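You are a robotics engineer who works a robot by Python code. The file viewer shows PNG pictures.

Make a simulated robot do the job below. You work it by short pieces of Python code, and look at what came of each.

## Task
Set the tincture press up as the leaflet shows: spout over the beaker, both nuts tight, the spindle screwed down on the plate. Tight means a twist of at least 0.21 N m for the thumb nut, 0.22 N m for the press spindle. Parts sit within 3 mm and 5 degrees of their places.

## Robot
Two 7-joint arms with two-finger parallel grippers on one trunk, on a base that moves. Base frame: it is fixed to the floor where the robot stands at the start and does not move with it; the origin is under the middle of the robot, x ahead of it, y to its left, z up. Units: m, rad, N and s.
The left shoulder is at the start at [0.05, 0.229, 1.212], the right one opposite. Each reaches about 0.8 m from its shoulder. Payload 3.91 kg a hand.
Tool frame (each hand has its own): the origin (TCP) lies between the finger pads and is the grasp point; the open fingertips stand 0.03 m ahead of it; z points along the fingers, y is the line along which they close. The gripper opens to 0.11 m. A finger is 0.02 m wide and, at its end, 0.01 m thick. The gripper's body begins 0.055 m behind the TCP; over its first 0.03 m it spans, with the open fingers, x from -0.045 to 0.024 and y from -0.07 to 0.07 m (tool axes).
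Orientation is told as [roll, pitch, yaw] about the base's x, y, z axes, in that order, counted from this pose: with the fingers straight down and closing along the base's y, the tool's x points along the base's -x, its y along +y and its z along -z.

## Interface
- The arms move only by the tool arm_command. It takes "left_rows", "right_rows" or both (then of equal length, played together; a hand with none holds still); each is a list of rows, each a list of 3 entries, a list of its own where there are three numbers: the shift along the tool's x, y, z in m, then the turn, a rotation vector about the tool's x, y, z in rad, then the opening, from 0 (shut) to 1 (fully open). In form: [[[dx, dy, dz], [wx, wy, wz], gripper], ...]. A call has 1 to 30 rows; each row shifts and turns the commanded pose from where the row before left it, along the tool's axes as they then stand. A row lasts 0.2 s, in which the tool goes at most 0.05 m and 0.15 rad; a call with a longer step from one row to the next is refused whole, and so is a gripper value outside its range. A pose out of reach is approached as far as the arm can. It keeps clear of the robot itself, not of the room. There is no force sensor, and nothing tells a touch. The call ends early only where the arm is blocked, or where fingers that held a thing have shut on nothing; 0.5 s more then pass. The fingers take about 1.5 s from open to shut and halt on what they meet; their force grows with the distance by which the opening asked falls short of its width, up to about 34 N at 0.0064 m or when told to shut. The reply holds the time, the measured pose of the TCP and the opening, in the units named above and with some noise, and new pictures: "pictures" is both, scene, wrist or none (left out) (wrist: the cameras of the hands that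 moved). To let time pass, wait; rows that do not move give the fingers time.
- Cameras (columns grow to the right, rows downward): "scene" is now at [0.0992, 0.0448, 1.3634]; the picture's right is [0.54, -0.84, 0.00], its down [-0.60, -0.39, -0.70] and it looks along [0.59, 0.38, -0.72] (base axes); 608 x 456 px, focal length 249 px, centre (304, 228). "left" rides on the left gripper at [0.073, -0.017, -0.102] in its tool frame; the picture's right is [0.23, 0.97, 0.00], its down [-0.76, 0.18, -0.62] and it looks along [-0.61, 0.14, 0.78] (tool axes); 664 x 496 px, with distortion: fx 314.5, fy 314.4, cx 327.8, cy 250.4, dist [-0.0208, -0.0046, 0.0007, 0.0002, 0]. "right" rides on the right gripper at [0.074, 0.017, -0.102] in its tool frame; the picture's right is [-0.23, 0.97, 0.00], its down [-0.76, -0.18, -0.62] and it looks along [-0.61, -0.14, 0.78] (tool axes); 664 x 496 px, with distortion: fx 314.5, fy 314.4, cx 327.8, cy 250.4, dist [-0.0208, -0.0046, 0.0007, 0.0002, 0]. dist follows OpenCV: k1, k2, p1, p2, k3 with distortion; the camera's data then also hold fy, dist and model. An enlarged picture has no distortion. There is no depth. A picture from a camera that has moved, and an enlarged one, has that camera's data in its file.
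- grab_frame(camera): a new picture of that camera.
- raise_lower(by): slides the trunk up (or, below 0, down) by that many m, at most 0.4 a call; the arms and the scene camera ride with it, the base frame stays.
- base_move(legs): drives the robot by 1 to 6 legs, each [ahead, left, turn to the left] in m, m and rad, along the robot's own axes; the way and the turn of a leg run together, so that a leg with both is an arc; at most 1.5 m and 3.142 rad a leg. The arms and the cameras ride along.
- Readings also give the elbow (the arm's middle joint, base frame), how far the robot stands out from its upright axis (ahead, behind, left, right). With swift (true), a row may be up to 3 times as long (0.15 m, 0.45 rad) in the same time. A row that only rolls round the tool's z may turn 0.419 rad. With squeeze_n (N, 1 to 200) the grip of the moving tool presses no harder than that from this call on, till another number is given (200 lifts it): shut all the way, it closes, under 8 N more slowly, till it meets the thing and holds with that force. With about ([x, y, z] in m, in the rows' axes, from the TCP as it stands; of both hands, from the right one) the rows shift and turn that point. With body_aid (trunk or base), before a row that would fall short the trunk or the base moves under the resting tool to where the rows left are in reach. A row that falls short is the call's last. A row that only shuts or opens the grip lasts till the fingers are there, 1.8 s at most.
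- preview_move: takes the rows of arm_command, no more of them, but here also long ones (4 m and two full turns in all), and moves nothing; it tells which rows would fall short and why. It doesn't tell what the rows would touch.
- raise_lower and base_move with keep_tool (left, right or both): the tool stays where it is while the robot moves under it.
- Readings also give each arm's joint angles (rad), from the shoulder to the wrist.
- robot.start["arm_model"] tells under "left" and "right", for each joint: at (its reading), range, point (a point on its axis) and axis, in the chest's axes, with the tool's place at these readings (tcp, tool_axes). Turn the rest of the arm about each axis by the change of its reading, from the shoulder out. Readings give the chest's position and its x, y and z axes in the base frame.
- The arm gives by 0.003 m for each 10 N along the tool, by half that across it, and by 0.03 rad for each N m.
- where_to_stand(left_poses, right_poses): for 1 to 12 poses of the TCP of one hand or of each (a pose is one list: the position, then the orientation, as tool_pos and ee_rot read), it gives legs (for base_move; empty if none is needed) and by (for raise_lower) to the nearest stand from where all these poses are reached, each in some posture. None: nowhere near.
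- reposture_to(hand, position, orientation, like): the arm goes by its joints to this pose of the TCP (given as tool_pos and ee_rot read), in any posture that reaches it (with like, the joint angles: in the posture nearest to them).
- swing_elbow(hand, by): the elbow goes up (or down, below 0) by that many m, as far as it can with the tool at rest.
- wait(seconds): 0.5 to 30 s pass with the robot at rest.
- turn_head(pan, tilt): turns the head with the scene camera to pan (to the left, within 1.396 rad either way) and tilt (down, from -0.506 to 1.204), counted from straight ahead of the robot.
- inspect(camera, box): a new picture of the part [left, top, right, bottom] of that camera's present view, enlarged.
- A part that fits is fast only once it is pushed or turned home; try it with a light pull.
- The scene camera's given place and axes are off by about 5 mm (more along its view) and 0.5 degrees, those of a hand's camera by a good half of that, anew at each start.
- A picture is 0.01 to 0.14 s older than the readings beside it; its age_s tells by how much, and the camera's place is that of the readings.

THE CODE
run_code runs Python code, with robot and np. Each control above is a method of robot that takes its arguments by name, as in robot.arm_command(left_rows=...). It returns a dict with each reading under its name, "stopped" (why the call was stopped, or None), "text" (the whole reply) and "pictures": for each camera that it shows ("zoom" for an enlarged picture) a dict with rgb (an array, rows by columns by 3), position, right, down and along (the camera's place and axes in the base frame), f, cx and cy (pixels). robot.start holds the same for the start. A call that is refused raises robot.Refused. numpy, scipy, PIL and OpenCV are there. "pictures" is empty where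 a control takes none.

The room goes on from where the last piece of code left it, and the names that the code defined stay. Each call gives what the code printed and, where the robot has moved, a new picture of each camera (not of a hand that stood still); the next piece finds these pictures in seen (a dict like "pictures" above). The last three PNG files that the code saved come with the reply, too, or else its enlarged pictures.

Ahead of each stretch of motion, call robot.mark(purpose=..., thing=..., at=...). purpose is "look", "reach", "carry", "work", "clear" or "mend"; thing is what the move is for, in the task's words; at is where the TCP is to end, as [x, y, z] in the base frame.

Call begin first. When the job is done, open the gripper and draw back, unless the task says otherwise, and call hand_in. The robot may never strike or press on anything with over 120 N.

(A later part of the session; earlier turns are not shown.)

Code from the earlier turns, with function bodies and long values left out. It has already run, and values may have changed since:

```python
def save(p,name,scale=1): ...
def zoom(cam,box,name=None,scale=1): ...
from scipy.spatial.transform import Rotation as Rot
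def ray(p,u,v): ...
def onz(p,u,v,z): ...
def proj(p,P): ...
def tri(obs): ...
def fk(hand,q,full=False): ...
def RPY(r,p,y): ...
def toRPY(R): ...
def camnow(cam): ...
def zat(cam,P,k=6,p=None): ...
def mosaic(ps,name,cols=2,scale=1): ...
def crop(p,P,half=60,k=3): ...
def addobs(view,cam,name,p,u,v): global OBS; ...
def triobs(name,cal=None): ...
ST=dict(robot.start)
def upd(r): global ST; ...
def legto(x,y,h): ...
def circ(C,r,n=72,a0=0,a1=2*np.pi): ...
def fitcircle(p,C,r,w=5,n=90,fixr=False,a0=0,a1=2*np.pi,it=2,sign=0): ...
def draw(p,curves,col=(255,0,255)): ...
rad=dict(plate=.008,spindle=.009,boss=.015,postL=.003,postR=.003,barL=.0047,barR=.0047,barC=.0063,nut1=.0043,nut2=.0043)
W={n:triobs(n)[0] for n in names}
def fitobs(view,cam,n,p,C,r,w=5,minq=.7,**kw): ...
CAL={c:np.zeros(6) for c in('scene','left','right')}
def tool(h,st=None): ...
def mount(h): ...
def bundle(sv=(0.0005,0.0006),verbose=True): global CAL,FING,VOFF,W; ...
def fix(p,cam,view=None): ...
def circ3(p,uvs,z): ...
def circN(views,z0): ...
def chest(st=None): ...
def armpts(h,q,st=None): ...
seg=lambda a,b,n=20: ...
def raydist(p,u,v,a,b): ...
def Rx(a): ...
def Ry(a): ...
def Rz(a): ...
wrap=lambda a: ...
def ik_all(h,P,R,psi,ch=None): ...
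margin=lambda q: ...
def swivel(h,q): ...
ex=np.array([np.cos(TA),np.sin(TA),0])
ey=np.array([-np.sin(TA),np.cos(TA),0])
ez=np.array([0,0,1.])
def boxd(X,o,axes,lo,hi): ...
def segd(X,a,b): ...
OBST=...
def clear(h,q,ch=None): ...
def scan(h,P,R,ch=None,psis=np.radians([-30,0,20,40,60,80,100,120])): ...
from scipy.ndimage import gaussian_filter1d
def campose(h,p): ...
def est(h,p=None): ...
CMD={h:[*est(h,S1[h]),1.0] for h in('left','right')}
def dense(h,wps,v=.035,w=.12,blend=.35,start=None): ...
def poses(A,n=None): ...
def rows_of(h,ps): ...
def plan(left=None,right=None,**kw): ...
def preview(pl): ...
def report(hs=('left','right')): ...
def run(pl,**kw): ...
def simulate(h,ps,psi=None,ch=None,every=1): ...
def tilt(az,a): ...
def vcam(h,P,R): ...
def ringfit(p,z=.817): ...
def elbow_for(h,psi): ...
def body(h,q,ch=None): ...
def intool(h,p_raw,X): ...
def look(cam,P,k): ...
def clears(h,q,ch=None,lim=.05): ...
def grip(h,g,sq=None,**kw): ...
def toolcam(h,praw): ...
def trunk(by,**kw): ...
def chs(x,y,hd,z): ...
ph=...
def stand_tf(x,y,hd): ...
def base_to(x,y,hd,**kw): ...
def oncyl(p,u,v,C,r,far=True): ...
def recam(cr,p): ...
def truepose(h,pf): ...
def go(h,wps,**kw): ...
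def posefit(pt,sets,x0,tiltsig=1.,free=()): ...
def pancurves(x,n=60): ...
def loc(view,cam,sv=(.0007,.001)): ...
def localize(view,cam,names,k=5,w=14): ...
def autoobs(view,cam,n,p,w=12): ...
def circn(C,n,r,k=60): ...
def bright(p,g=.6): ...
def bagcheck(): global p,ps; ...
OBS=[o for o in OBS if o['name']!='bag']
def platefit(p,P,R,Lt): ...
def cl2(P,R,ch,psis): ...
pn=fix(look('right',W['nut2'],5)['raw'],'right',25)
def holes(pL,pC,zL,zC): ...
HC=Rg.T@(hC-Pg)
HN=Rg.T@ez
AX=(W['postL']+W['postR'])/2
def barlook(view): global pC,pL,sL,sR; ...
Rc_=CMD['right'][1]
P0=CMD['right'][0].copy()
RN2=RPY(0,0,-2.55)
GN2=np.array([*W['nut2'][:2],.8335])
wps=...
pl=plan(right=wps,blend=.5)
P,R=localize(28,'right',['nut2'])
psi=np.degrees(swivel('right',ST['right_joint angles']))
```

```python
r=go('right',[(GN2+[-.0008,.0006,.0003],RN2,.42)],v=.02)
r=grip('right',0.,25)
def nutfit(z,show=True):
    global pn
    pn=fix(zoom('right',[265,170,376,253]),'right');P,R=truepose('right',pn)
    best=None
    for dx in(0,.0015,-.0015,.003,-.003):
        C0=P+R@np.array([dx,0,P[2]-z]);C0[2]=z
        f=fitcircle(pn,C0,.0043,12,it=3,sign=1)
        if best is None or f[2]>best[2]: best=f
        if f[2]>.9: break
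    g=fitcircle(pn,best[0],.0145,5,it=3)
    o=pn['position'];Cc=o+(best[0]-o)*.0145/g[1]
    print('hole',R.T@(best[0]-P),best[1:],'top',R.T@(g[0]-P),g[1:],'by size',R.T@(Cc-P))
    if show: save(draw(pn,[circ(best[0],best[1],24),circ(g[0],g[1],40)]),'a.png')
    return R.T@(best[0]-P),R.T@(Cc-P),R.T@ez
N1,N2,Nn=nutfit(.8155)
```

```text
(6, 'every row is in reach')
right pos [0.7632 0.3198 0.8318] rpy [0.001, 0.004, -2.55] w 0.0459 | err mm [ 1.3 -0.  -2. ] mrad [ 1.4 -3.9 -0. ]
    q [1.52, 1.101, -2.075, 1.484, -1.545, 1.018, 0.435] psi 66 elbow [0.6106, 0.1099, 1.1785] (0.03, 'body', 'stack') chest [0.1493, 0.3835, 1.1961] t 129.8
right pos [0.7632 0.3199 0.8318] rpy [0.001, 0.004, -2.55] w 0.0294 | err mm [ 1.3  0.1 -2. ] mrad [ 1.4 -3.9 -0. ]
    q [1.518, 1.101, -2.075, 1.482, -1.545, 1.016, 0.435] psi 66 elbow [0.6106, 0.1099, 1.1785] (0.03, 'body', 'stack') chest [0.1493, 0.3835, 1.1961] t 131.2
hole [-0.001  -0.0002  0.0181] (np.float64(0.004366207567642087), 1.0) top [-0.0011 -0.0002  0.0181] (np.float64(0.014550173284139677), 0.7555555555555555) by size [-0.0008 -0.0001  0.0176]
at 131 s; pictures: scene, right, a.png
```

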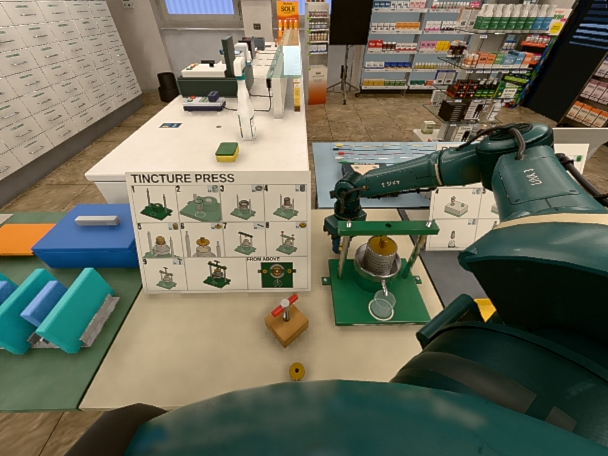

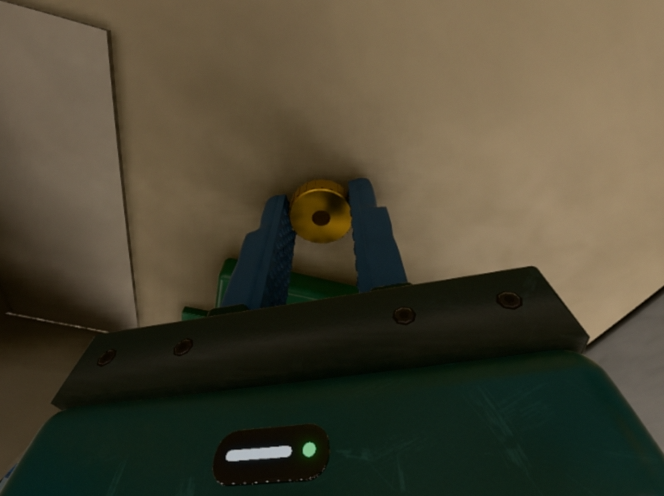

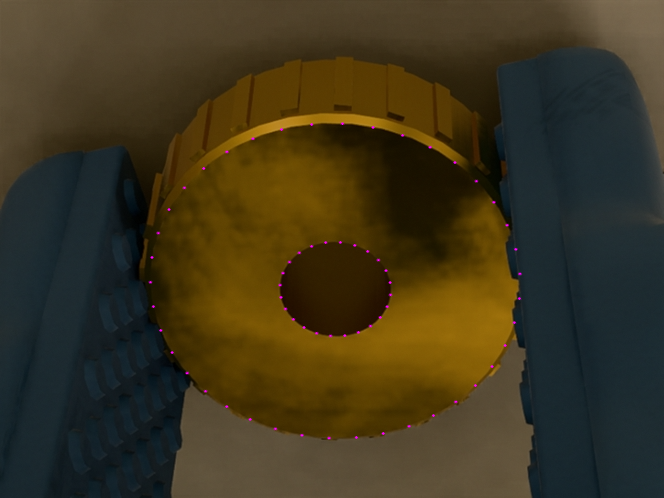

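```python
rad['hole']=.0069
localize(29,'scene',['postL','postR'],k=6);ps=fix(look('scene',AX,6)['raw'],'scene',29)
f=fitcircle(ps,AX-[0,0,.012],.0068,5);print(f);W['hole']=f[0]
NT=N2.copy();NB=NT+[0,0,.015]
YS=.42;RS=RPY(0,0,YS);GT=W['postR']+[0,0,.0035]-RS@NB;print(GT)
robot.mark(purpose='carry',thing='thumb nut',at=[float(v) for v in GT])
wps=[([.763,.319,.93],RN2,0.,.03),([.758,.305,1.02],RPY(0,0,-2.35)),([GT[0]+.005,GT[1]+.008,1.08],RPY(0,0,YS-.25)),(GT+[0,0,.012],RS,None,.012),(GT,RS,None,.008)]
simulate('right',plan(right=wps,blend=.5,w=.145)['right'],psi=85,every=3)
pl=plan(right=wps,blend=.5,w=.145);print(preview(pl))
```

```text
29 scene postL [-0.   0.4] 3.0 0.91 True
29 scene postR [-0.1  0.2] 3.0 0.9 True
voff [ 0.27 -0.02  0.19  0.01  0.11 -0.16] res [0.4 0.4]
(array([0.6543, 0.2461, 1.0017]), np.float64(0.006774028802255316), 1.0)
[0.6598 0.1601 1.0499]
0 [0.762 0.32  0.835] [ 1.03  1.14 -1.39  1.49 -1.77  1.25  0.42] 0.76 (0.02, 'elbow', 'postR')
3 [0.763 0.319 0.89 ] [ 1.22  1.2  -1.49  1.58 -1.7   1.33  0.44] 0.67 (0.036, 'body', 'stack')
6 [0.76  0.31  0.984] [ 1.67  1.28 -1.76  1.67 -1.55  1.47  0.31] 0.54 (0.047, 'body', 'leaflet')
9 [0.748 0.29  1.027] [ 2.01  1.34 -2.02  1.74 -1.48  1.53 -0.05] 0.47 (0.077, 'body', 'postL')
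12 [0.732 0.266 1.037] [ 2.35  1.41 -2.34  1.82 -1.46  1.55 -0.5 ] 0.23 (0.082, 'cam', 'leaflet')
15 [0.716 0.243 1.047] [ 2.96  1.44 -2.93  1.89 -1.43  1.56 -0.95] -0.36 (0.09, 'body', 'postR')
18 [0.7   0.22  1.057] [-2.71  1.41  2.76  1.95 -1.41  1.57 -1.41] -1.55 (0.092, 'body', 'postR')
21 [0.684 0.196 1.068] [-2.36  1.34  2.44  2.   -1.38  1.59 -1.88] -1.21 (0.101, 'body', 'postR')
24 [0.668 0.173 1.076] [-2.18  1.25  2.28  2.04 -1.35  1.6  -2.35] -1.03 (0.11, 'body', 'postR')
27 [0.66  0.161 1.058] [-2.04  1.22  2.1   2.08 -1.4   1.57 -2.69] -0.89 (0.091, 'body', 'postR')
30 [0.66 0.16 1.05] [-2.    1.23  2.04  2.08 -1.42  1.56 -2.71] -0.85 (0.083, 'body', 'postR')
(31, 'every row is in reach')
at 131 s; pictures: scene, 575_zoom.png, 577_zoom.png, 579_zoom.png
```

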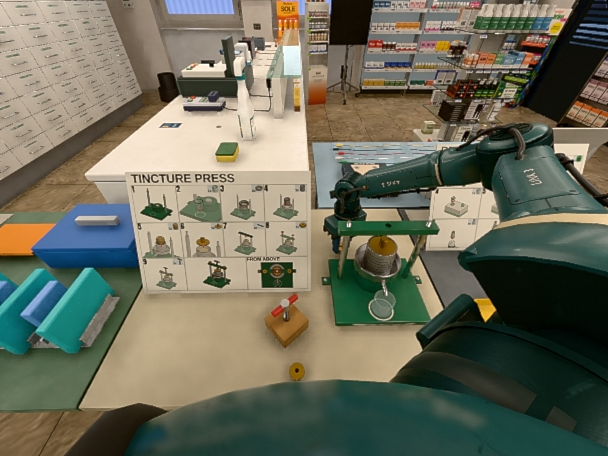

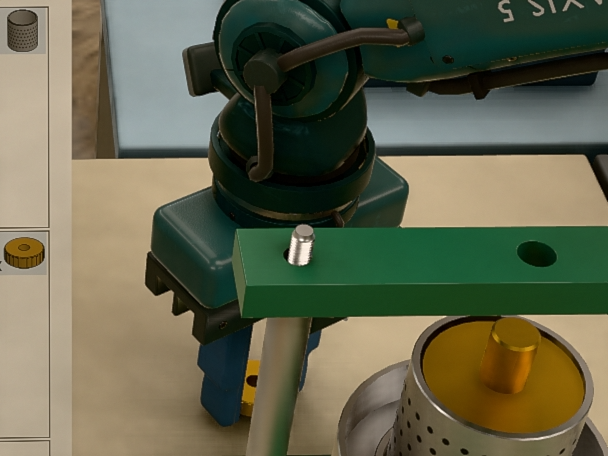

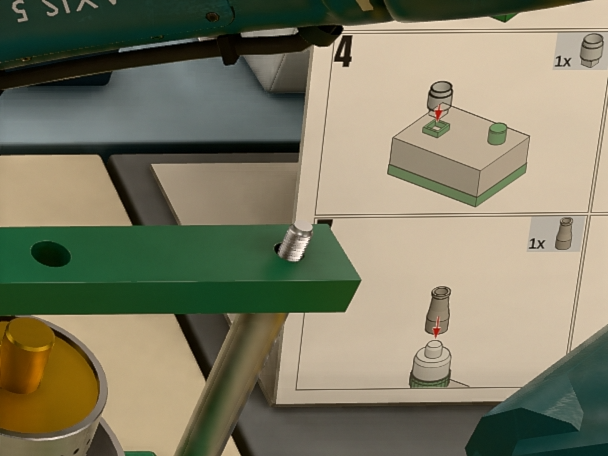

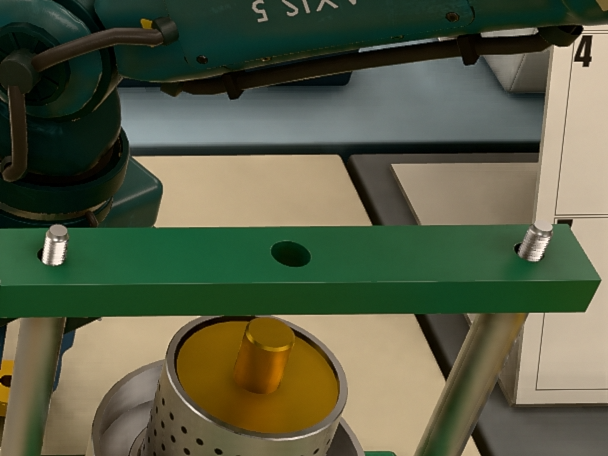

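```python
wps[0]=([.763,.319,.93],RN2,0.,.038)
r=go('right',wps,blend=.45,w=.147,v=.04)
def nutlook(post):
    global ph,ps
    ph=fix(zoom('right',[240,140,400,260]),'right');P,R=truepose('right',ph);ps=look('scene',W[post],6)
    cv=[circ(P+R@NT,.0145,36),circ(P+R@NT,.0043,16),circ(W[post],.003,12),circ(W[post]-[0,0,.012],.004,16)]
    mosaic([draw(bright(ph),cv),draw(crop(ps,W[post],83,3),cv)],'a.png',scale=1.2);print('nut bottom - stud top mm',np.round((P+R@NB-W[post])*1e3,1))
nutlook('postR')
```

```text
(29, 'every row is in reach')
right pos [0.66   0.1596 1.0492] rpy [0.001, -0.003, 0.42] w 0.0294 | err mm [ 0.2 -0.5 -0.7] mrad [ 2.1 -2.3  0. ]
    q [1.995, 1.876, -1.756, 2.08, -1.571, 1.824, -2.7] psi 103 elbow [0.457, -0.0469, 1.1622] (0.083, 'body', 'postR') chest [0.1488, 0.3832, 1.1982] t 137.3
nut bottom - stud top mm [ 0.4 -1.3  2.4]
at 137 s; pictures: scene, right, a.png
```

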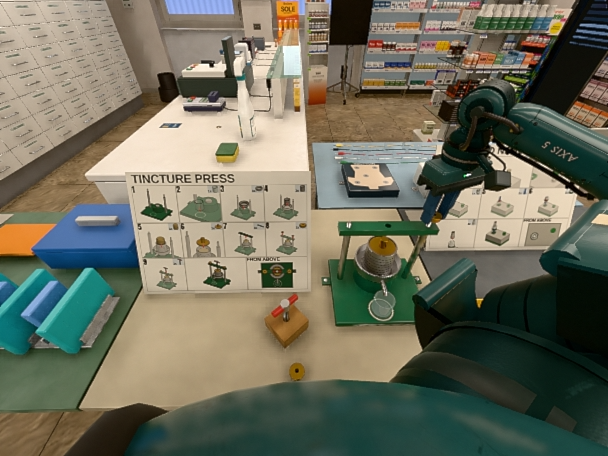

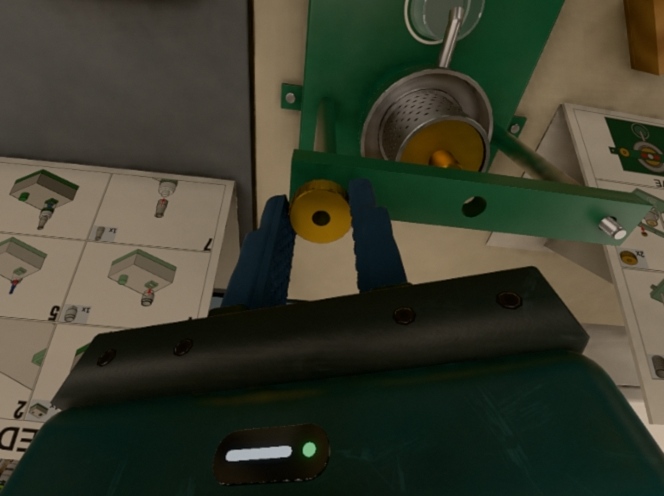

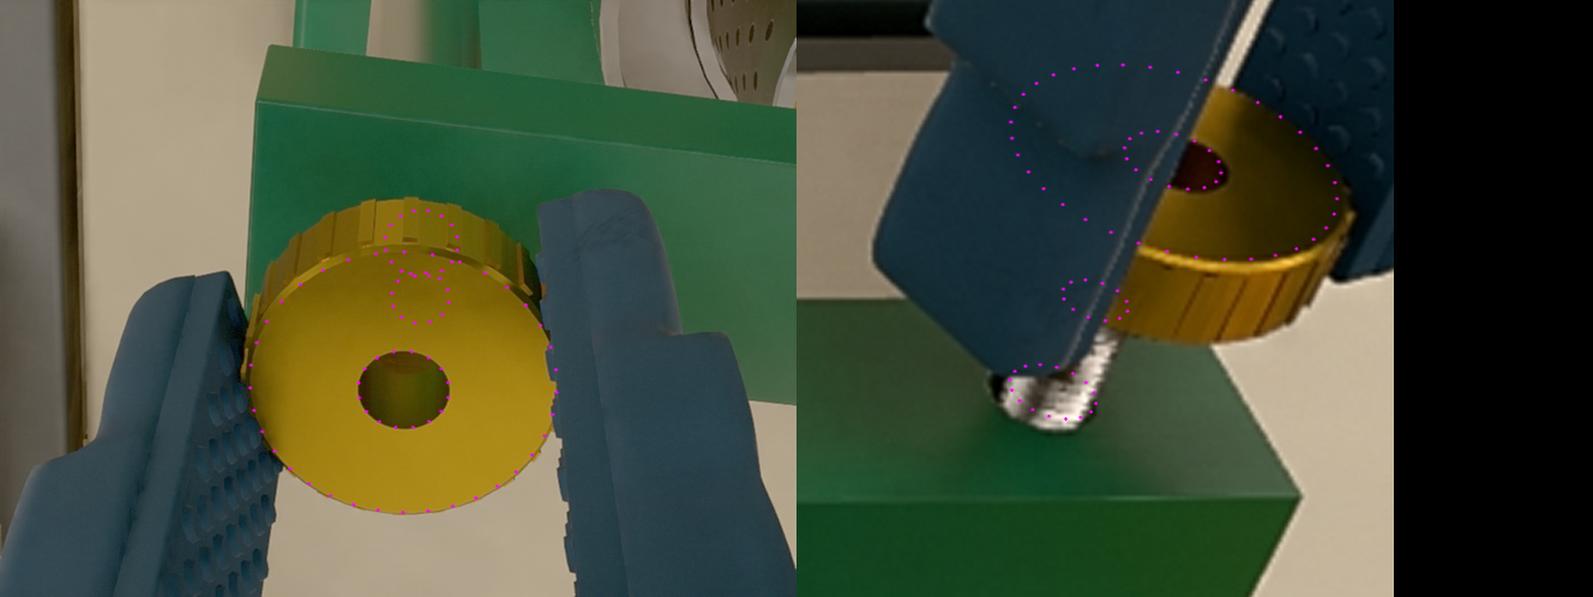

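```python
addobs(29,'scene','hole',*(lambda pr_:(pr_,*proj(fix(pr_,'scene',29),W['hole'])[0]))({**ps['raw'],**{k:v for k,v in zip(('position','right','down','along'),([o for o in OBS if o['view']==29][0]['o'],*[o for o in OBS if o['view']==29][0]['R'].T))}}))
rad['tabR']=.0045;rad['tabL']=.0045
pt_=look('right',W['tabR'],6);pl_=look('right',W['postL'],6);ph_=look('right',W['hole'],6)
for n,p_ in(('postL',pl_),('hole',ph_)): autoobs(30,'right',n,p_['raw'])
print(triobs('hole'))
mosaic([crop(pt_,W['tabR'],100,2),crop(pl_,W['postL'],100,2),crop(ph_,W['hole'],100,2)],'a.png',3)
```

```text
30 right postL [ 1.2 -0.7] 3.0 1.0 True
30 right hole [ 1.3 -0.5] 6.9 0.77 True
(array([0.6602, 0.2442, 0.9943]), [0.0011, 0.0011])
at 137 s; pictures: a.png
```

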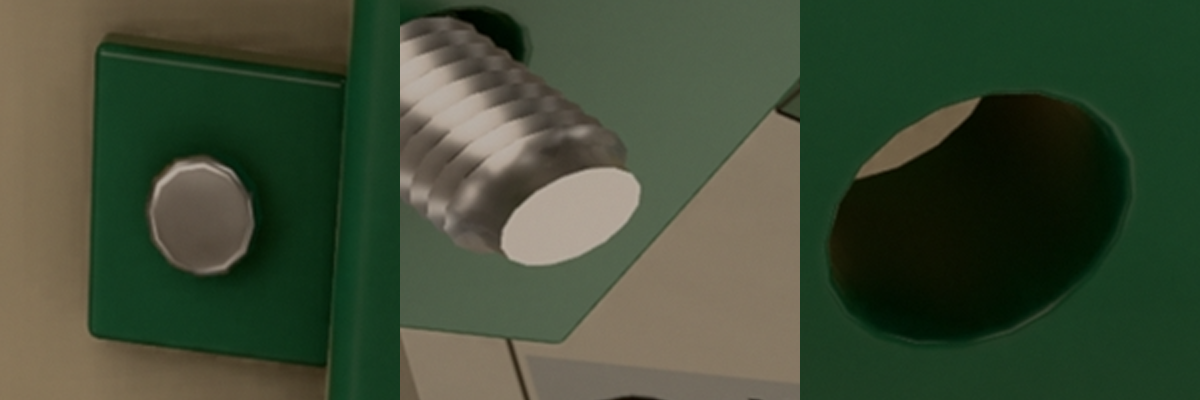

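```python
c=recam(crop(pt_,W['tabR'],100,2),pt_['raw']);addobs(30,'right','tabR',c,201.5,218)
loc(30,'right');pf=fix(pt_['raw'],'right',30);P,R=truepose('right',pf)
print(toRPY(R),'cmd err',np.round((P-CMD['right'][0])*1e3,1),'nut-stud',np.round((P+R@NB-W['postR'])*1e3,2))
def trifix(name):
    A=np.zeros((3,3));b=np.zeros(3)
    for o in OBS:
        if o['name']!=name or (str(o['view']),o['cam']) not in VOFF: continue
        e=CAL[o['cam']]+VOFF[str(o['view']),o['cam']];oo=o['o']+o['R']@e[:3];d=o['R']@Rot.from_rotvec(e[3:]).apply(o['d']);M=np.eye(3)-np.outer(d,d);A+=M;b+=M@oo
    return np.linalg.solve(A,b)
print(trifix('hole'))
```

```text
voff [ 0.32 -0.67 -1.44  0.46 -0.42 -0.22] res [0.4 1.  0.4]
[ 0.0015 -0.0019  0.4208] cmd err [-1.1 -1.4 -0.4] nut-stud [-1.11 -1.37  3.09]
[0.6544 0.246  1.0016]
at 137 s; pictures: none, as the robot has not moved
```

```python
def fastloc(view,names,k=6):
    """locate right hand from landmarks (quiet)"""
    import io,contextlib
    p0=fix(camnow('right'),'right')
    with contextlib.redirect_stdout(io.StringIO()):
        for n in names:
            uv=proj(p0,W[n])[0]
            if (W[n]-p0['position'])@p0['along']<=0 or not(8<uv[0]<656 and 8<uv[1]<300): continue
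            praw=zat('right',W[n],k,p0)
            try: autoobs(view,'right',n,praw)
            except Exception: pass
        used=[o['name'] for o in OBS if o['view']==view and o['cam']=='right']
        if used: loc(view,'right')
    P,R=truepose('right',fix(camnow('right'),'right',view));print('used',used,'true',P,toRPY(R),'minus cmd',np.round((P-CMD['right'][0])*1e3,1));return P,R
P0=CMD['right'][0]+[.0009,.0012,0]
r=run({'right':[(P0-[0,0,z],RS,0.) for z in(.0008,.0022)]})
P,R=fastloc(31,['postL','hole']);print('nut-stud',np.round((P+R@NB-W['postR'])*1e3,2))
```

```text
right pos [0.6627 0.1594 1.0464] rpy [0.001, -0.003, 0.421] w 0.0294 | err mm [ 2.  -1.9 -1.3] mrad [ 2.1 -2.3  1. ]
    q [1.99, 1.871, -1.761, 2.077, -1.574, 1.812, -2.698] psi 102 elbow [0.4549, -0.0495, 1.1636] (0.08, 'body', 'postR') chest [0.1487, 0.3832, 1.1981] t 138.0
used ['postL', 'hole'] true [0.661  0.1606 1.047 ] [ 0.0021 -0.0027  0.4202] minus cmd [ 0.3 -0.7 -0.8]
nut-stud [1.22 0.59 0.54]
at 138 s; pictures: scene, 596_zoom.png, 597_zoom.png
```

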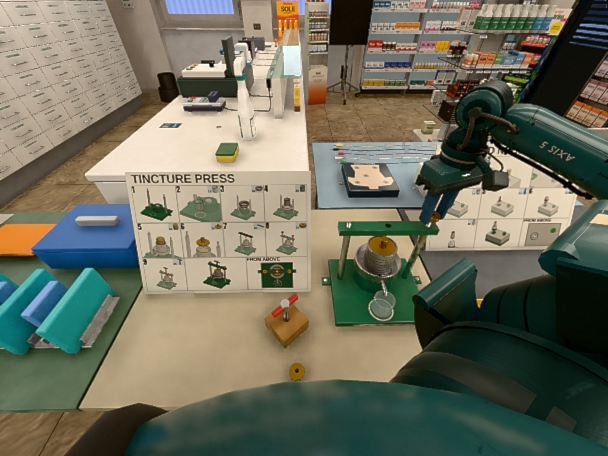

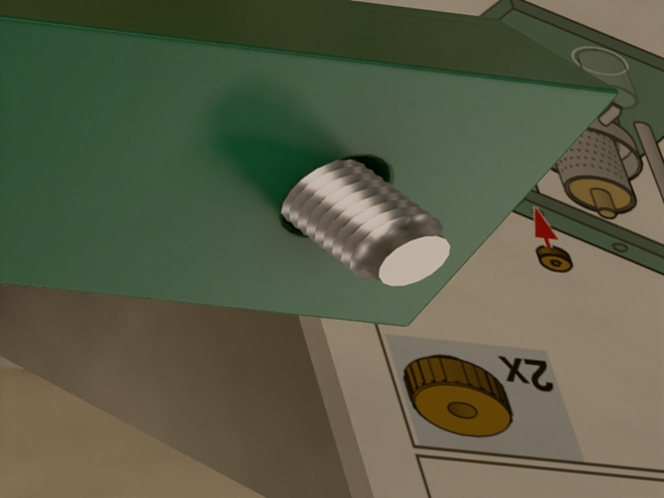

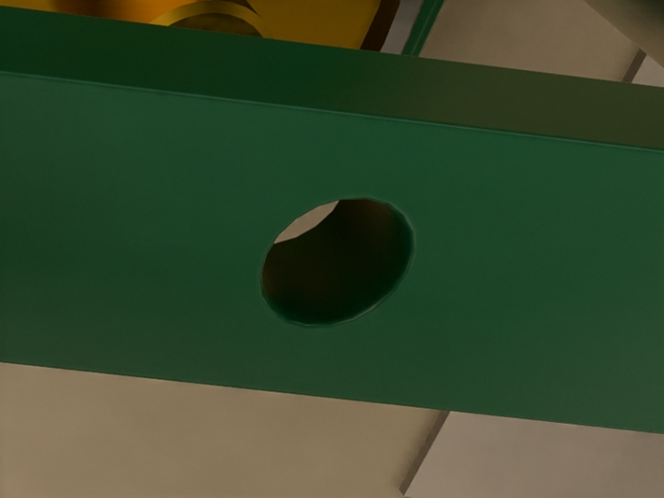

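```python
P0=CMD['right'][0]+[-.001,-.0005,0]
r=run({'right':[(P0-[0,0,z],RS,0.) for z in(0,.0012,.003)]})
P,R=fastloc(32,['postL','hole']);print('nut-stud',np.round((P+R@NB-W['postR'])*1e3,2))
nutlook('postR')
```

```text
right pos [0.6592 0.1608 1.0434] rpy [0.001, -0.003, 0.42] w 0.0294 | err mm [-0.5 -0.  -1.3] mrad [ 2.1 -2.3  0. ]
    q [1.984, 1.876, -1.766, 2.084, -1.578, 1.803, -2.695] psi 102 elbow [0.456, -0.0496, 1.1643] (0.077, 'body', 'postR') chest [0.1488, 0.3832, 1.1981] t 139.0
used ['postL', 'hole'] true [0.6594 0.1609 1.0442] [ 0.0013 -0.0012  0.4199] minus cmd [-0.3  0.1 -0.6]
nut-stud [-0.41  0.84 -2.26]
nut bottom - stud top mm [ 0.9  0.4 -1.8]
at 139 s; pictures: scene, right, a.png
```

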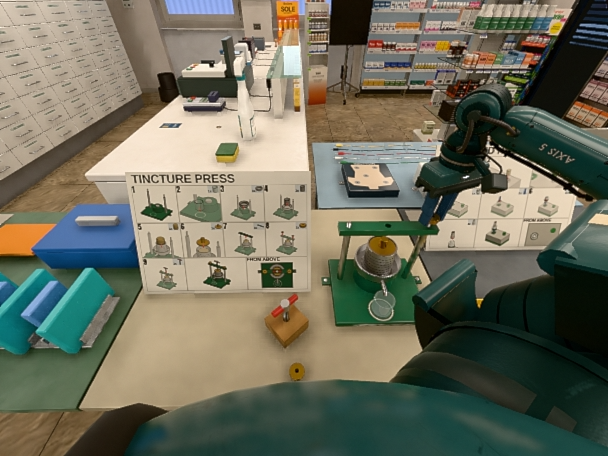

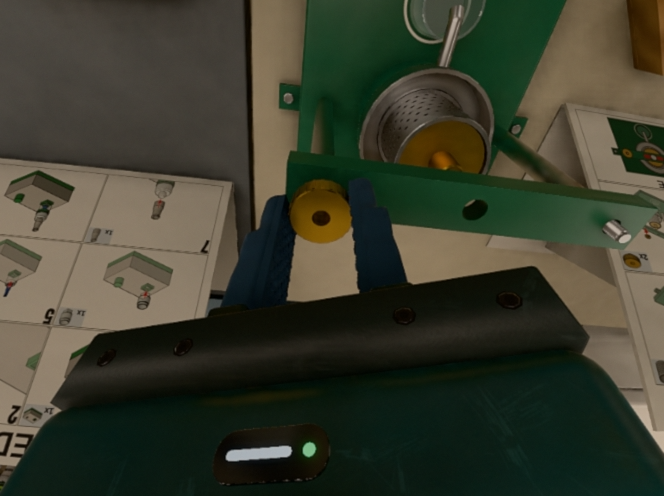

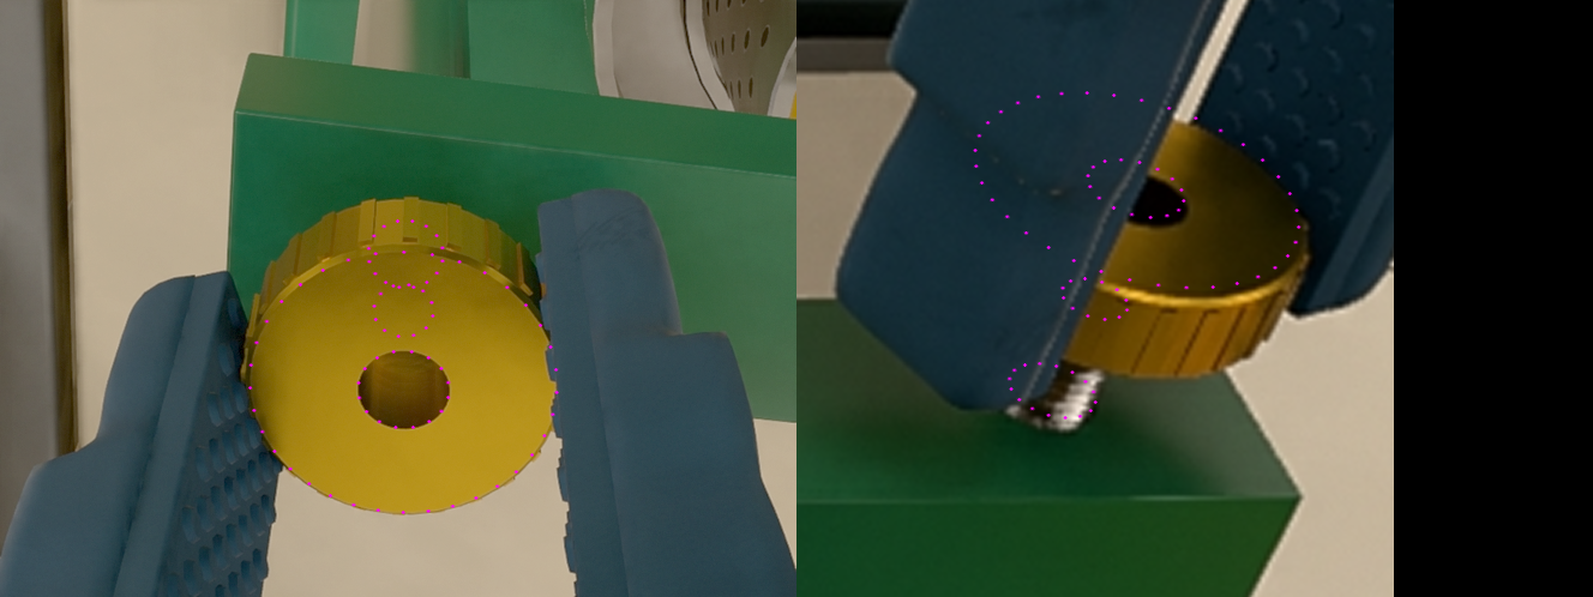

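```python
VN=33
for i in range(3):
    P0=CMD['right'][0].copy()+([0,-.0003,0] if i==0 else 0)
    r=run({'right':[(P0-[0,0,.002],RS,0.)]})
    P,R=fastloc(VN,['postL','hole']);VN+=1;print('nut-stud',np.round((P+R@NB-W['postR'])*1e3,2))
    if (P-CMD['right'][0])[2]>.0001: break
nutlook('postR')
```

```text
right pos [0.6611 0.1607 1.0417] rpy [0.001, -0.003, 0.42] w 0.0294 | err mm [ 1.4  0.2 -1. ] mrad [ 2.1 -2.3  0. ]
    q [1.981, 1.878, -1.772, 2.086, -1.581, 1.796, -2.697] psi 102 elbow [0.4528, -0.0477, 1.1664] (0.075, 'body', 'postR') chest [0.1488, 0.3832, 1.1981] t 139.4
used ['postL', 'hole'] true [0.6597 0.1612 1.0417] [ 0.0014 -0.0026  0.42  ] minus cmd [ 0.1  0.7 -1. ]
nut-stud [ 0.02  1.18 -4.71]
right pos [0.6585 0.1599 1.0399] rpy [0.001, -0.003, 0.42] w 0.0294 | err mm [-1.2 -0.6 -0.8] mrad [ 2.1 -2.3  0. ]
    q [1.977, 1.881, -1.773, 2.086, -1.585, 1.789, -2.7] psi 102 elbow [0.454, -0.0515, 1.1652] (0.073, 'body', 'postR') chest [0.1488, 0.3832, 1.1981] t 140.1
used ['postL', 'hole'] true [0.6598 0.1608 1.0396] [ 0.0013 -0.004   0.4227] minus cmd [ 0.1  0.3 -1.1]
nut-stud [ 0.13  0.78 -6.81]
right pos [0.6603 0.1604 1.038 ] rpy [0.001, -0.003, 0.421] w 0.0294 | err mm [ 0.6 -0.1 -0.7] mrad [ 2.1 -2.3  1. ]
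    q [1.974, 1.881, -1.777, 2.086, -1.587, 1.784, -2.7] psi 101 elbow [0.454, -0.0515, 1.1652] (0.071, 'body', 'postR') chest [0.1488, 0.3834, 1.1982] t 140.6
used ['postL', 'hole'] true [0.6597 0.1602 1.038 ] [ 0.0021 -0.0005  0.4208] minus cmd [ 0.  -0.3 -0.8]
nut-stud [-0.08  0.16 -8.46]
nut bottom - stud top mm [ 0.8 -0.6 -7.3]
at 141 s; pictures: scene, right, a.png
```

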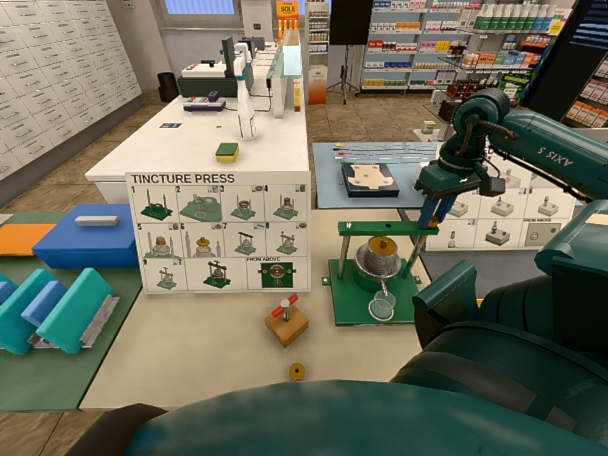

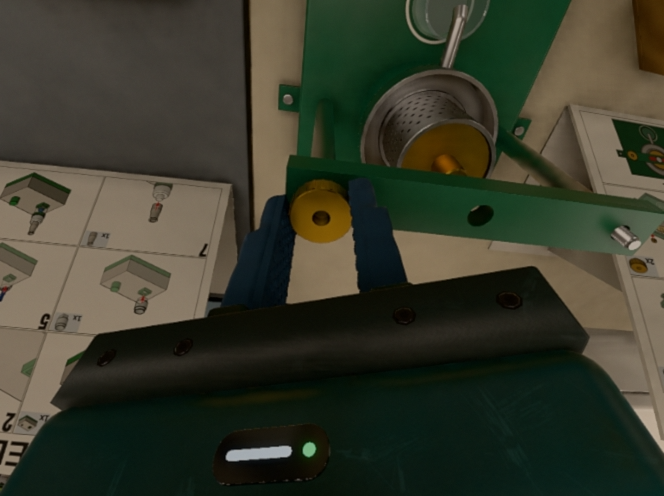

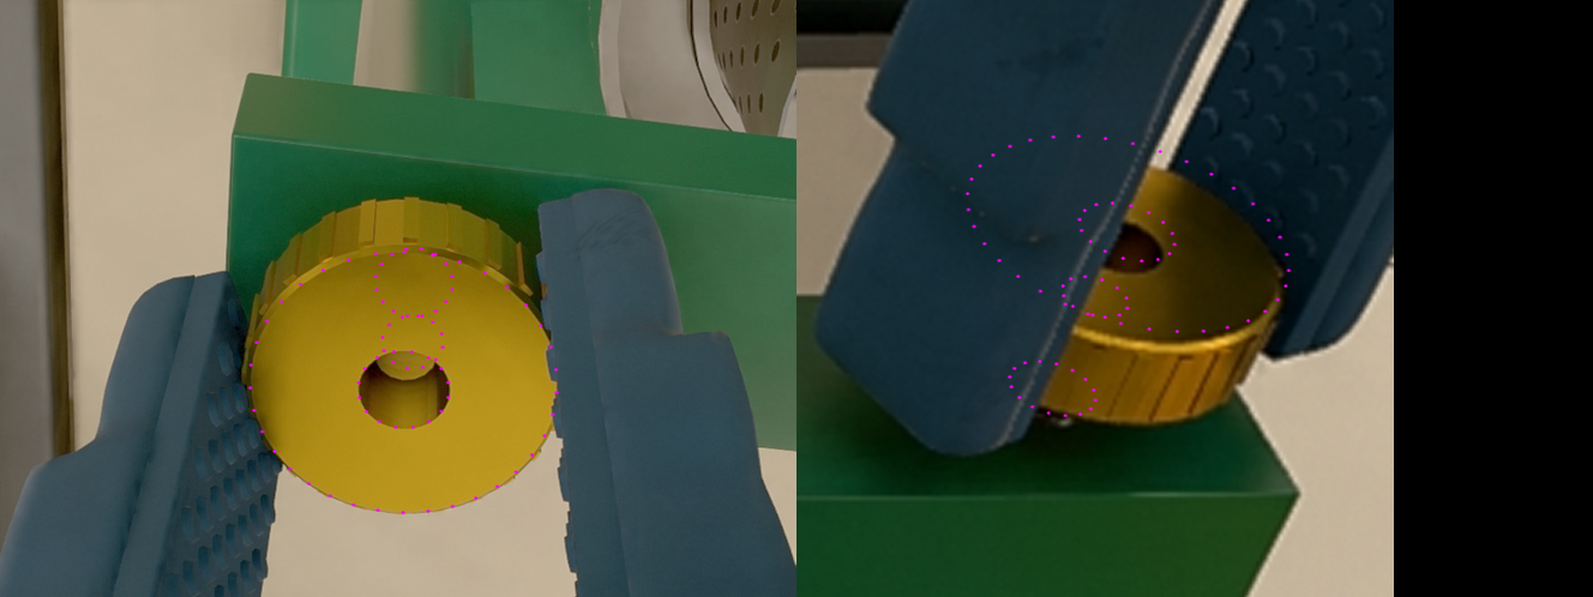

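```python
for i in range(3):
    P0=CMD['right'][0].copy()
    r=run({'right':[(P0-[0,0,.0017],RS,0.)]})
    P,R=fastloc(VN,['postL','hole']);VN+=1;print('nut-stud',np.round((P+R@NB-W['postR'])*1e3,2))
    if (P-CMD['right'][0])[2]>-.0001: break
nutlook('postR')
```

```text
right pos [0.6603 0.1604 1.038 ] rpy [0.001, -0.003, 0.421] w 0.0294 | err mm [ 0.6 -0.1  1. ] mrad [ 2.1 -2.3  1. ]
    q [1.972, 1.881, -1.777, 2.084, -1.588, 1.782, -2.702] psi 101 elbow [0.454, -0.0515, 1.1652] (0.071, 'body', 'postR') chest [0.1484, 0.3836, 1.1982] t 141.1
used ['postL', 'hole'] true [0.6597 0.16   1.0382] [ 0.0018 -0.0013  0.4208] minus cmd [-0.  -0.5  1.1]
nut-stud [-0.09 -0.04 -8.27]
nut bottom - stud top mm [ 0.8 -0.6 -7.4]
at 141 s; pictures: scene, a.png
```

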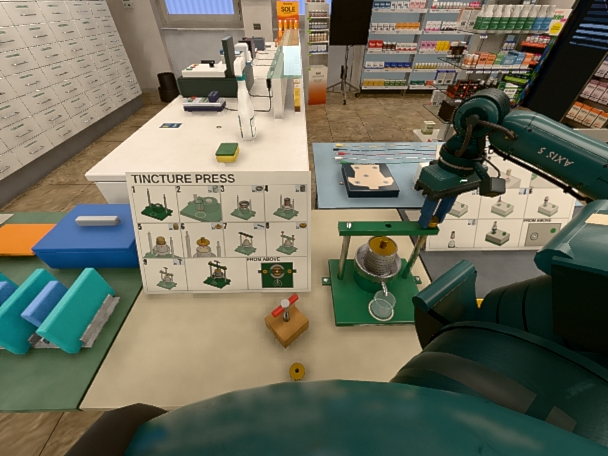

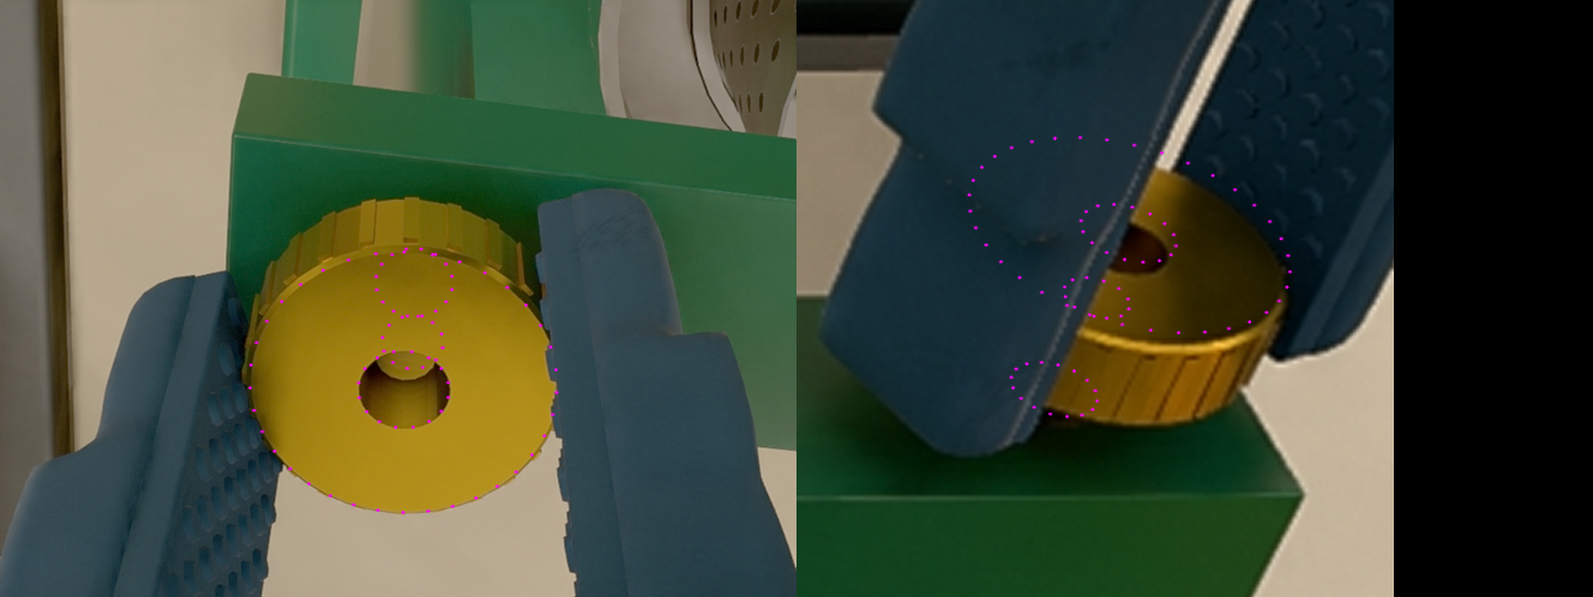

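```python
def roll(ang,about=None,step=.35,g=None,**kw):
    """clockwise seen from above for ang>0 (about tool +z)"""
    n=int(np.ceil(abs(ang)/step));g=CMD['right'][2] if g is None else g
    w=np.ones(n)
    if n>=4: w=np.r_[.5,np.ones(n-1),.5]
    w=w/w.sum()*ang
    rows=[[[0,0,0],[0,0,float(a)],g] for a in w]
    if about is not None: kw['about']=[float(v) for v in about]
    r=upd(robot.arm_command(right_rows=rows,**kw))
    P,R,_=CMD['right'];R2=R@Rz(ang);a=np.zeros(3) if about is None else np.array(about)
    CMD['right']=[P+R@a-R2@a,R2,g]
    if r['stopped']: print('STOPPED',r['text'])
    report(['right']);return r
def nutpic(): return zoom('right',[265,170,376,253])
NP=[nutpic()]
robot.mark(purpose='work',thing='thumb nut',at=[float(v) for v in CMD['right'][0]])
try:
    r=roll(np.pi,about=[NT[0],NT[1],0],step=.3,squeeze_n=20)
    P,R=fastloc(VN,['postL','hole']);VN+=1;print('nut-stud',np.round((P+R@NB-W['postR'])*1e3,2))
    NP.append(nutpic());mosaic([bright(p) for p in NP[-2:]],'a.png')
except robot.Refused as e: print(e)
```

```text
right pos [0.6618 0.1612 1.0378] rpy [0.002, 0.0, -2.719] w 0.0294 | err mm [0.6 0.2 0.8] mrad [-1.8 -0.8  2.6]
    q [1.991, 1.876, -1.792, 2.082, -1.593, 1.789, 0.443] psi 101 elbow [0.4564, -0.0469, 1.1635] (0.07, 'body', 'postR') chest [0.1498, 0.3832, 1.1971] t 143.9
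used ['hole'] true [0.6607 0.1601 1.0388] [ 0.0021 -0.0011 -2.7185] minus cmd [-0.5 -0.9  1.8]
nut-stud [-0.6  -0.58 -7.61]
at 144 s; pictures: scene, right, a.png
```

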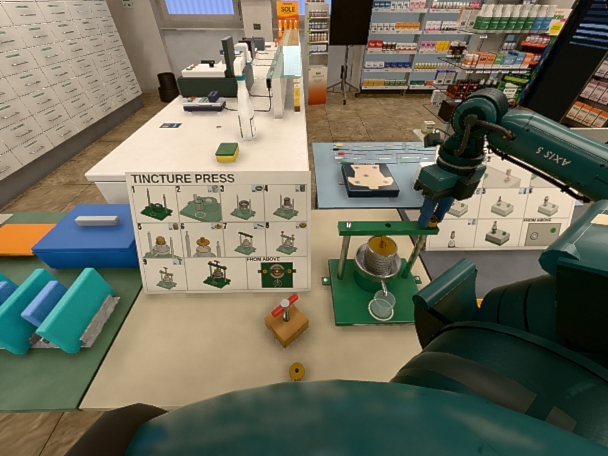

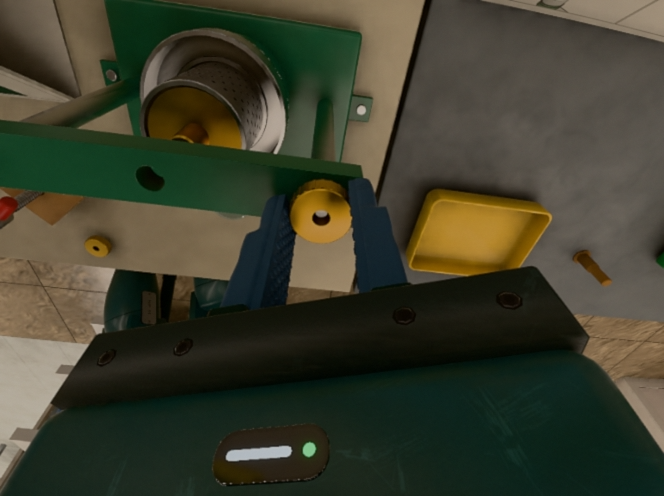

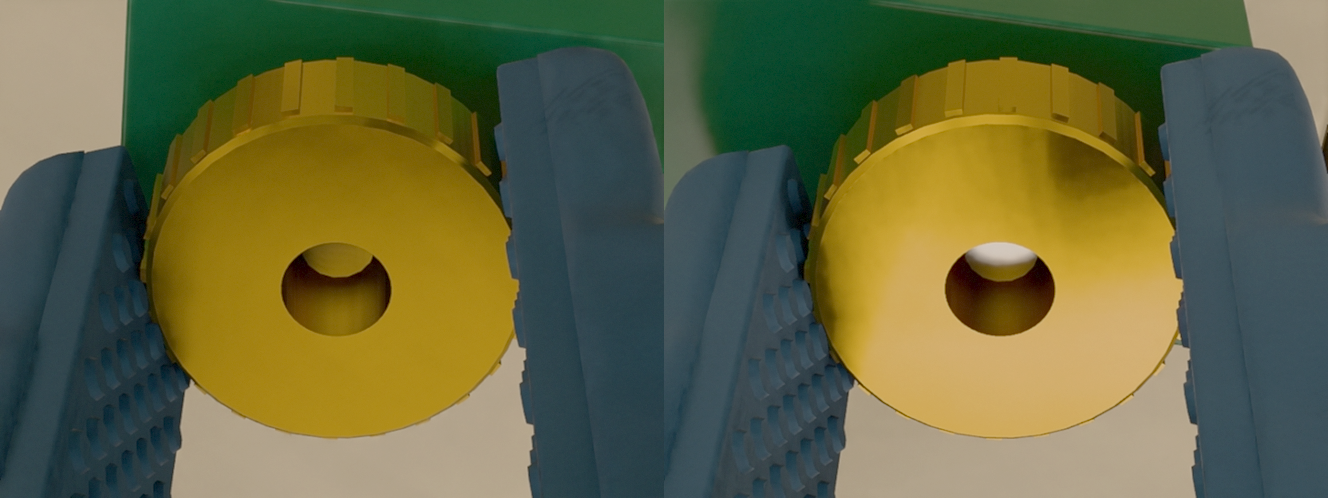

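```python
r=roll(2.45,about=[NT[0],NT[1],0],step=.35)
NP.append(nutpic())
def edges(p,u0=330,u1=342,v0=236,v1=345):
    a=p['rgb'].astype(float)[v0:v1,u0:u1].mean(1);g=np.linalg.norm(gaussian_filter1d(a,.8,axis=0,order=1),axis=1)
    out=[]
    for i in range(1,len(g)-1):
        if g[i]>g[i-1] and g[i]>=g[i+1] and g[i]>3.5: out.append((round(v0+i+.5+.5*(g[i-1]-g[i+1])/(g[i-1]-2*g[i]+g[i+1]),1),int(g[i])))
    return [(float(a),b) for a,b in out]
for p in NP: print(edges(p))
mosaic([bright(crop(p,(336,270),100,2.2)) for p in NP[-3:]],'a.png',3)
```

```text
right pos [0.6612 0.1606 1.0363] rpy [-0.003, -0.001, 1.116] w 0.0294 | err mm [ 1.2  0.5 -0.7] mrad [-0.4 -3.1  4.4]
    q [2.005, 1.885, -1.808, 2.087, -1.6, 1.787, 2.889] psi 102 elbow [0.4528, -0.0522, 1.1598] (0.071, 'body', 'postR') chest [0.1493, 0.3842, 1.1995] t 146.0
[(242.5, 24), (277.1, 35), (287.6, 4), (289.8, 4), (296.3, 3), (336.3, 20)]
[(242.4, 50), (260.2, 20), (264.7, 24), (281.3, 25), (336.2, 66)]
[(243.2, 19), (268.9, 11), (284.8, 43), (292.3, 5), (294.2, 4), (297.5, 4), (305.3, 4)]
at 146 s; pictures: scene, right, a.png
```

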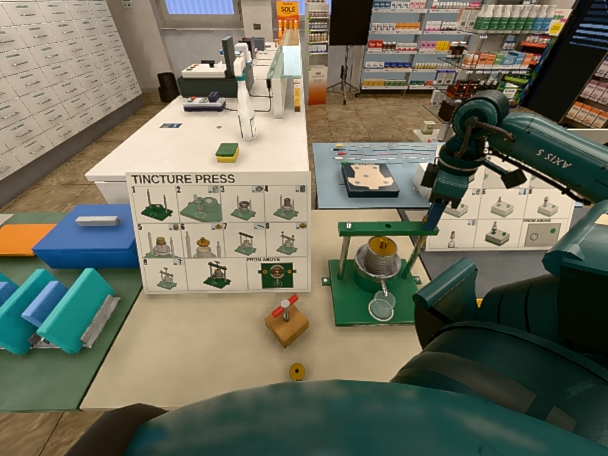

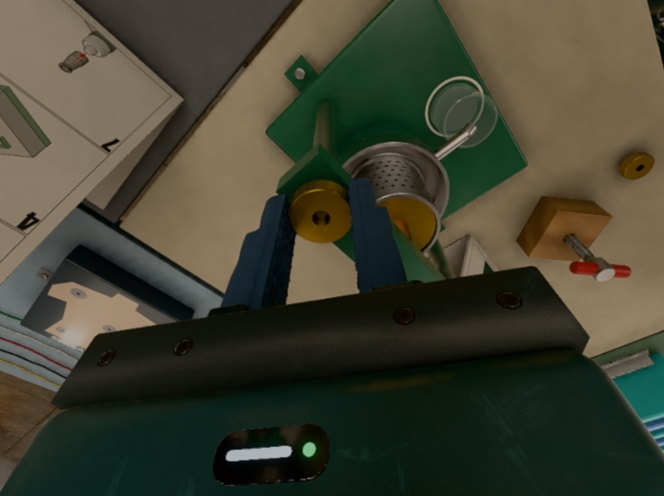

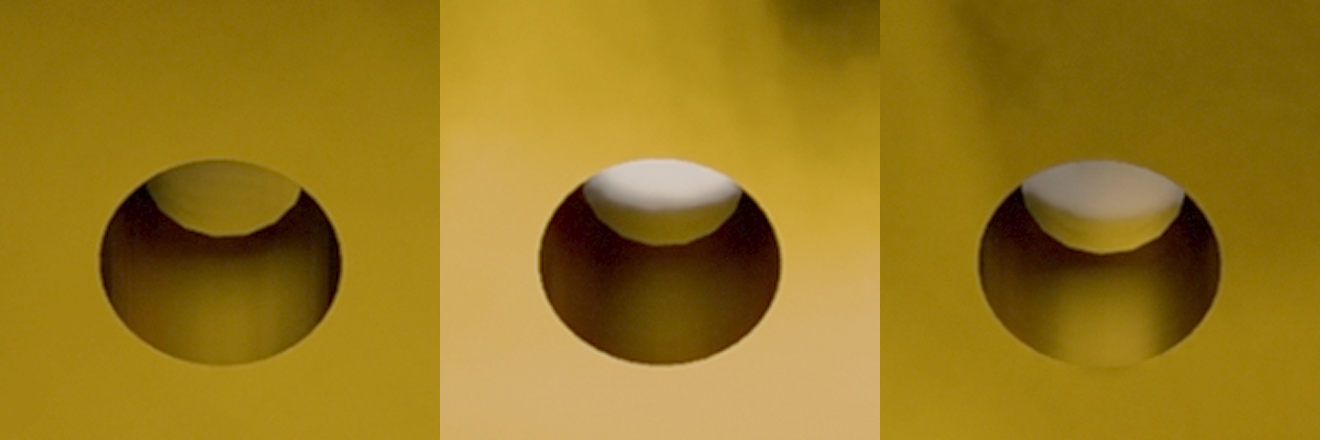

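```python
def rewind(ang,Pn=None,gopen=.39,sq=20):
    P,R,_=CMD['right'];rows=[[[0,0,0],[0,0,0],gopen]]
    if Pn is not None: rows.append([[float(v) for v in R.T@(np.array(Pn)-P)],[0,0,0],gopen]);P=np.array(Pn,float)
    n=int(np.ceil(ang/.41));w=np.r_[.5,np.ones(n-1),.5];w=w/w.sum()*ang
    rows+=[[[0,0,0],[0,0,-float(a)],gopen] for a in w]+[[[0,0,0],[0,0,0],0.]]
    r=upd(robot.arm_command(right_rows=rows,squeeze_n=sq));CMD['right']=[P,R@Rz(-ang),0.]
    if r['stopped']: print('STOPPED',r['text'])
    report(['right']);return r
r=rewind(5.78,[.6606,.1607,1.0365]);NP.append(nutpic())
r=roll(5.78,step=.38);NP.append(nutpic())
for p in NP[-2:]: print(edges(p,v0=215))
mosaic([bright(p) for p in NP[-2:]],'a.png')
```

```text
right pos [0.6612 0.1599 1.0361] rpy [0.005, -0.001, 0.617] w 0.0294 | err mm [ 0.6 -0.8 -0.4] mrad [4.7 2.1 8.6]
    q [1.976, 1.881, -1.787, 2.08, -1.59, 1.775, -2.897] psi 101 elbow [0.4545, -0.0506, 1.1648] (0.07, 'body', 'postR') chest [0.1492, 0.3841, 1.1992] t 151.3
right pos [0.6613 0.1613 1.0346] rpy [-0.001, -0.004, 1.11] w 0.0294 | err mm [ 0.7  0.6 -1.9] mrad [ 3.1 -2.7 -1.6]
    q [1.979, 1.881, -1.789, 2.086, -1.593, 1.775, 2.894] psi 101 elbow [0.4553, -0.0489, 1.1636] (0.068, 'body', 'postR') chest [0.1481, 0.3832, 1.1975] t 155.2
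[(237.5, 17), (251.6, 9), (280.1, 30), (292.8, 3), (294.1, 3), (332.4, 19)]
[(238.3, 8), (254.2, 4), (278.1, 10), (287.8, 36), (298.9, 4), (300.1, 4), (307.3, 4)]
at 155 s; pictures: scene, a.png
```

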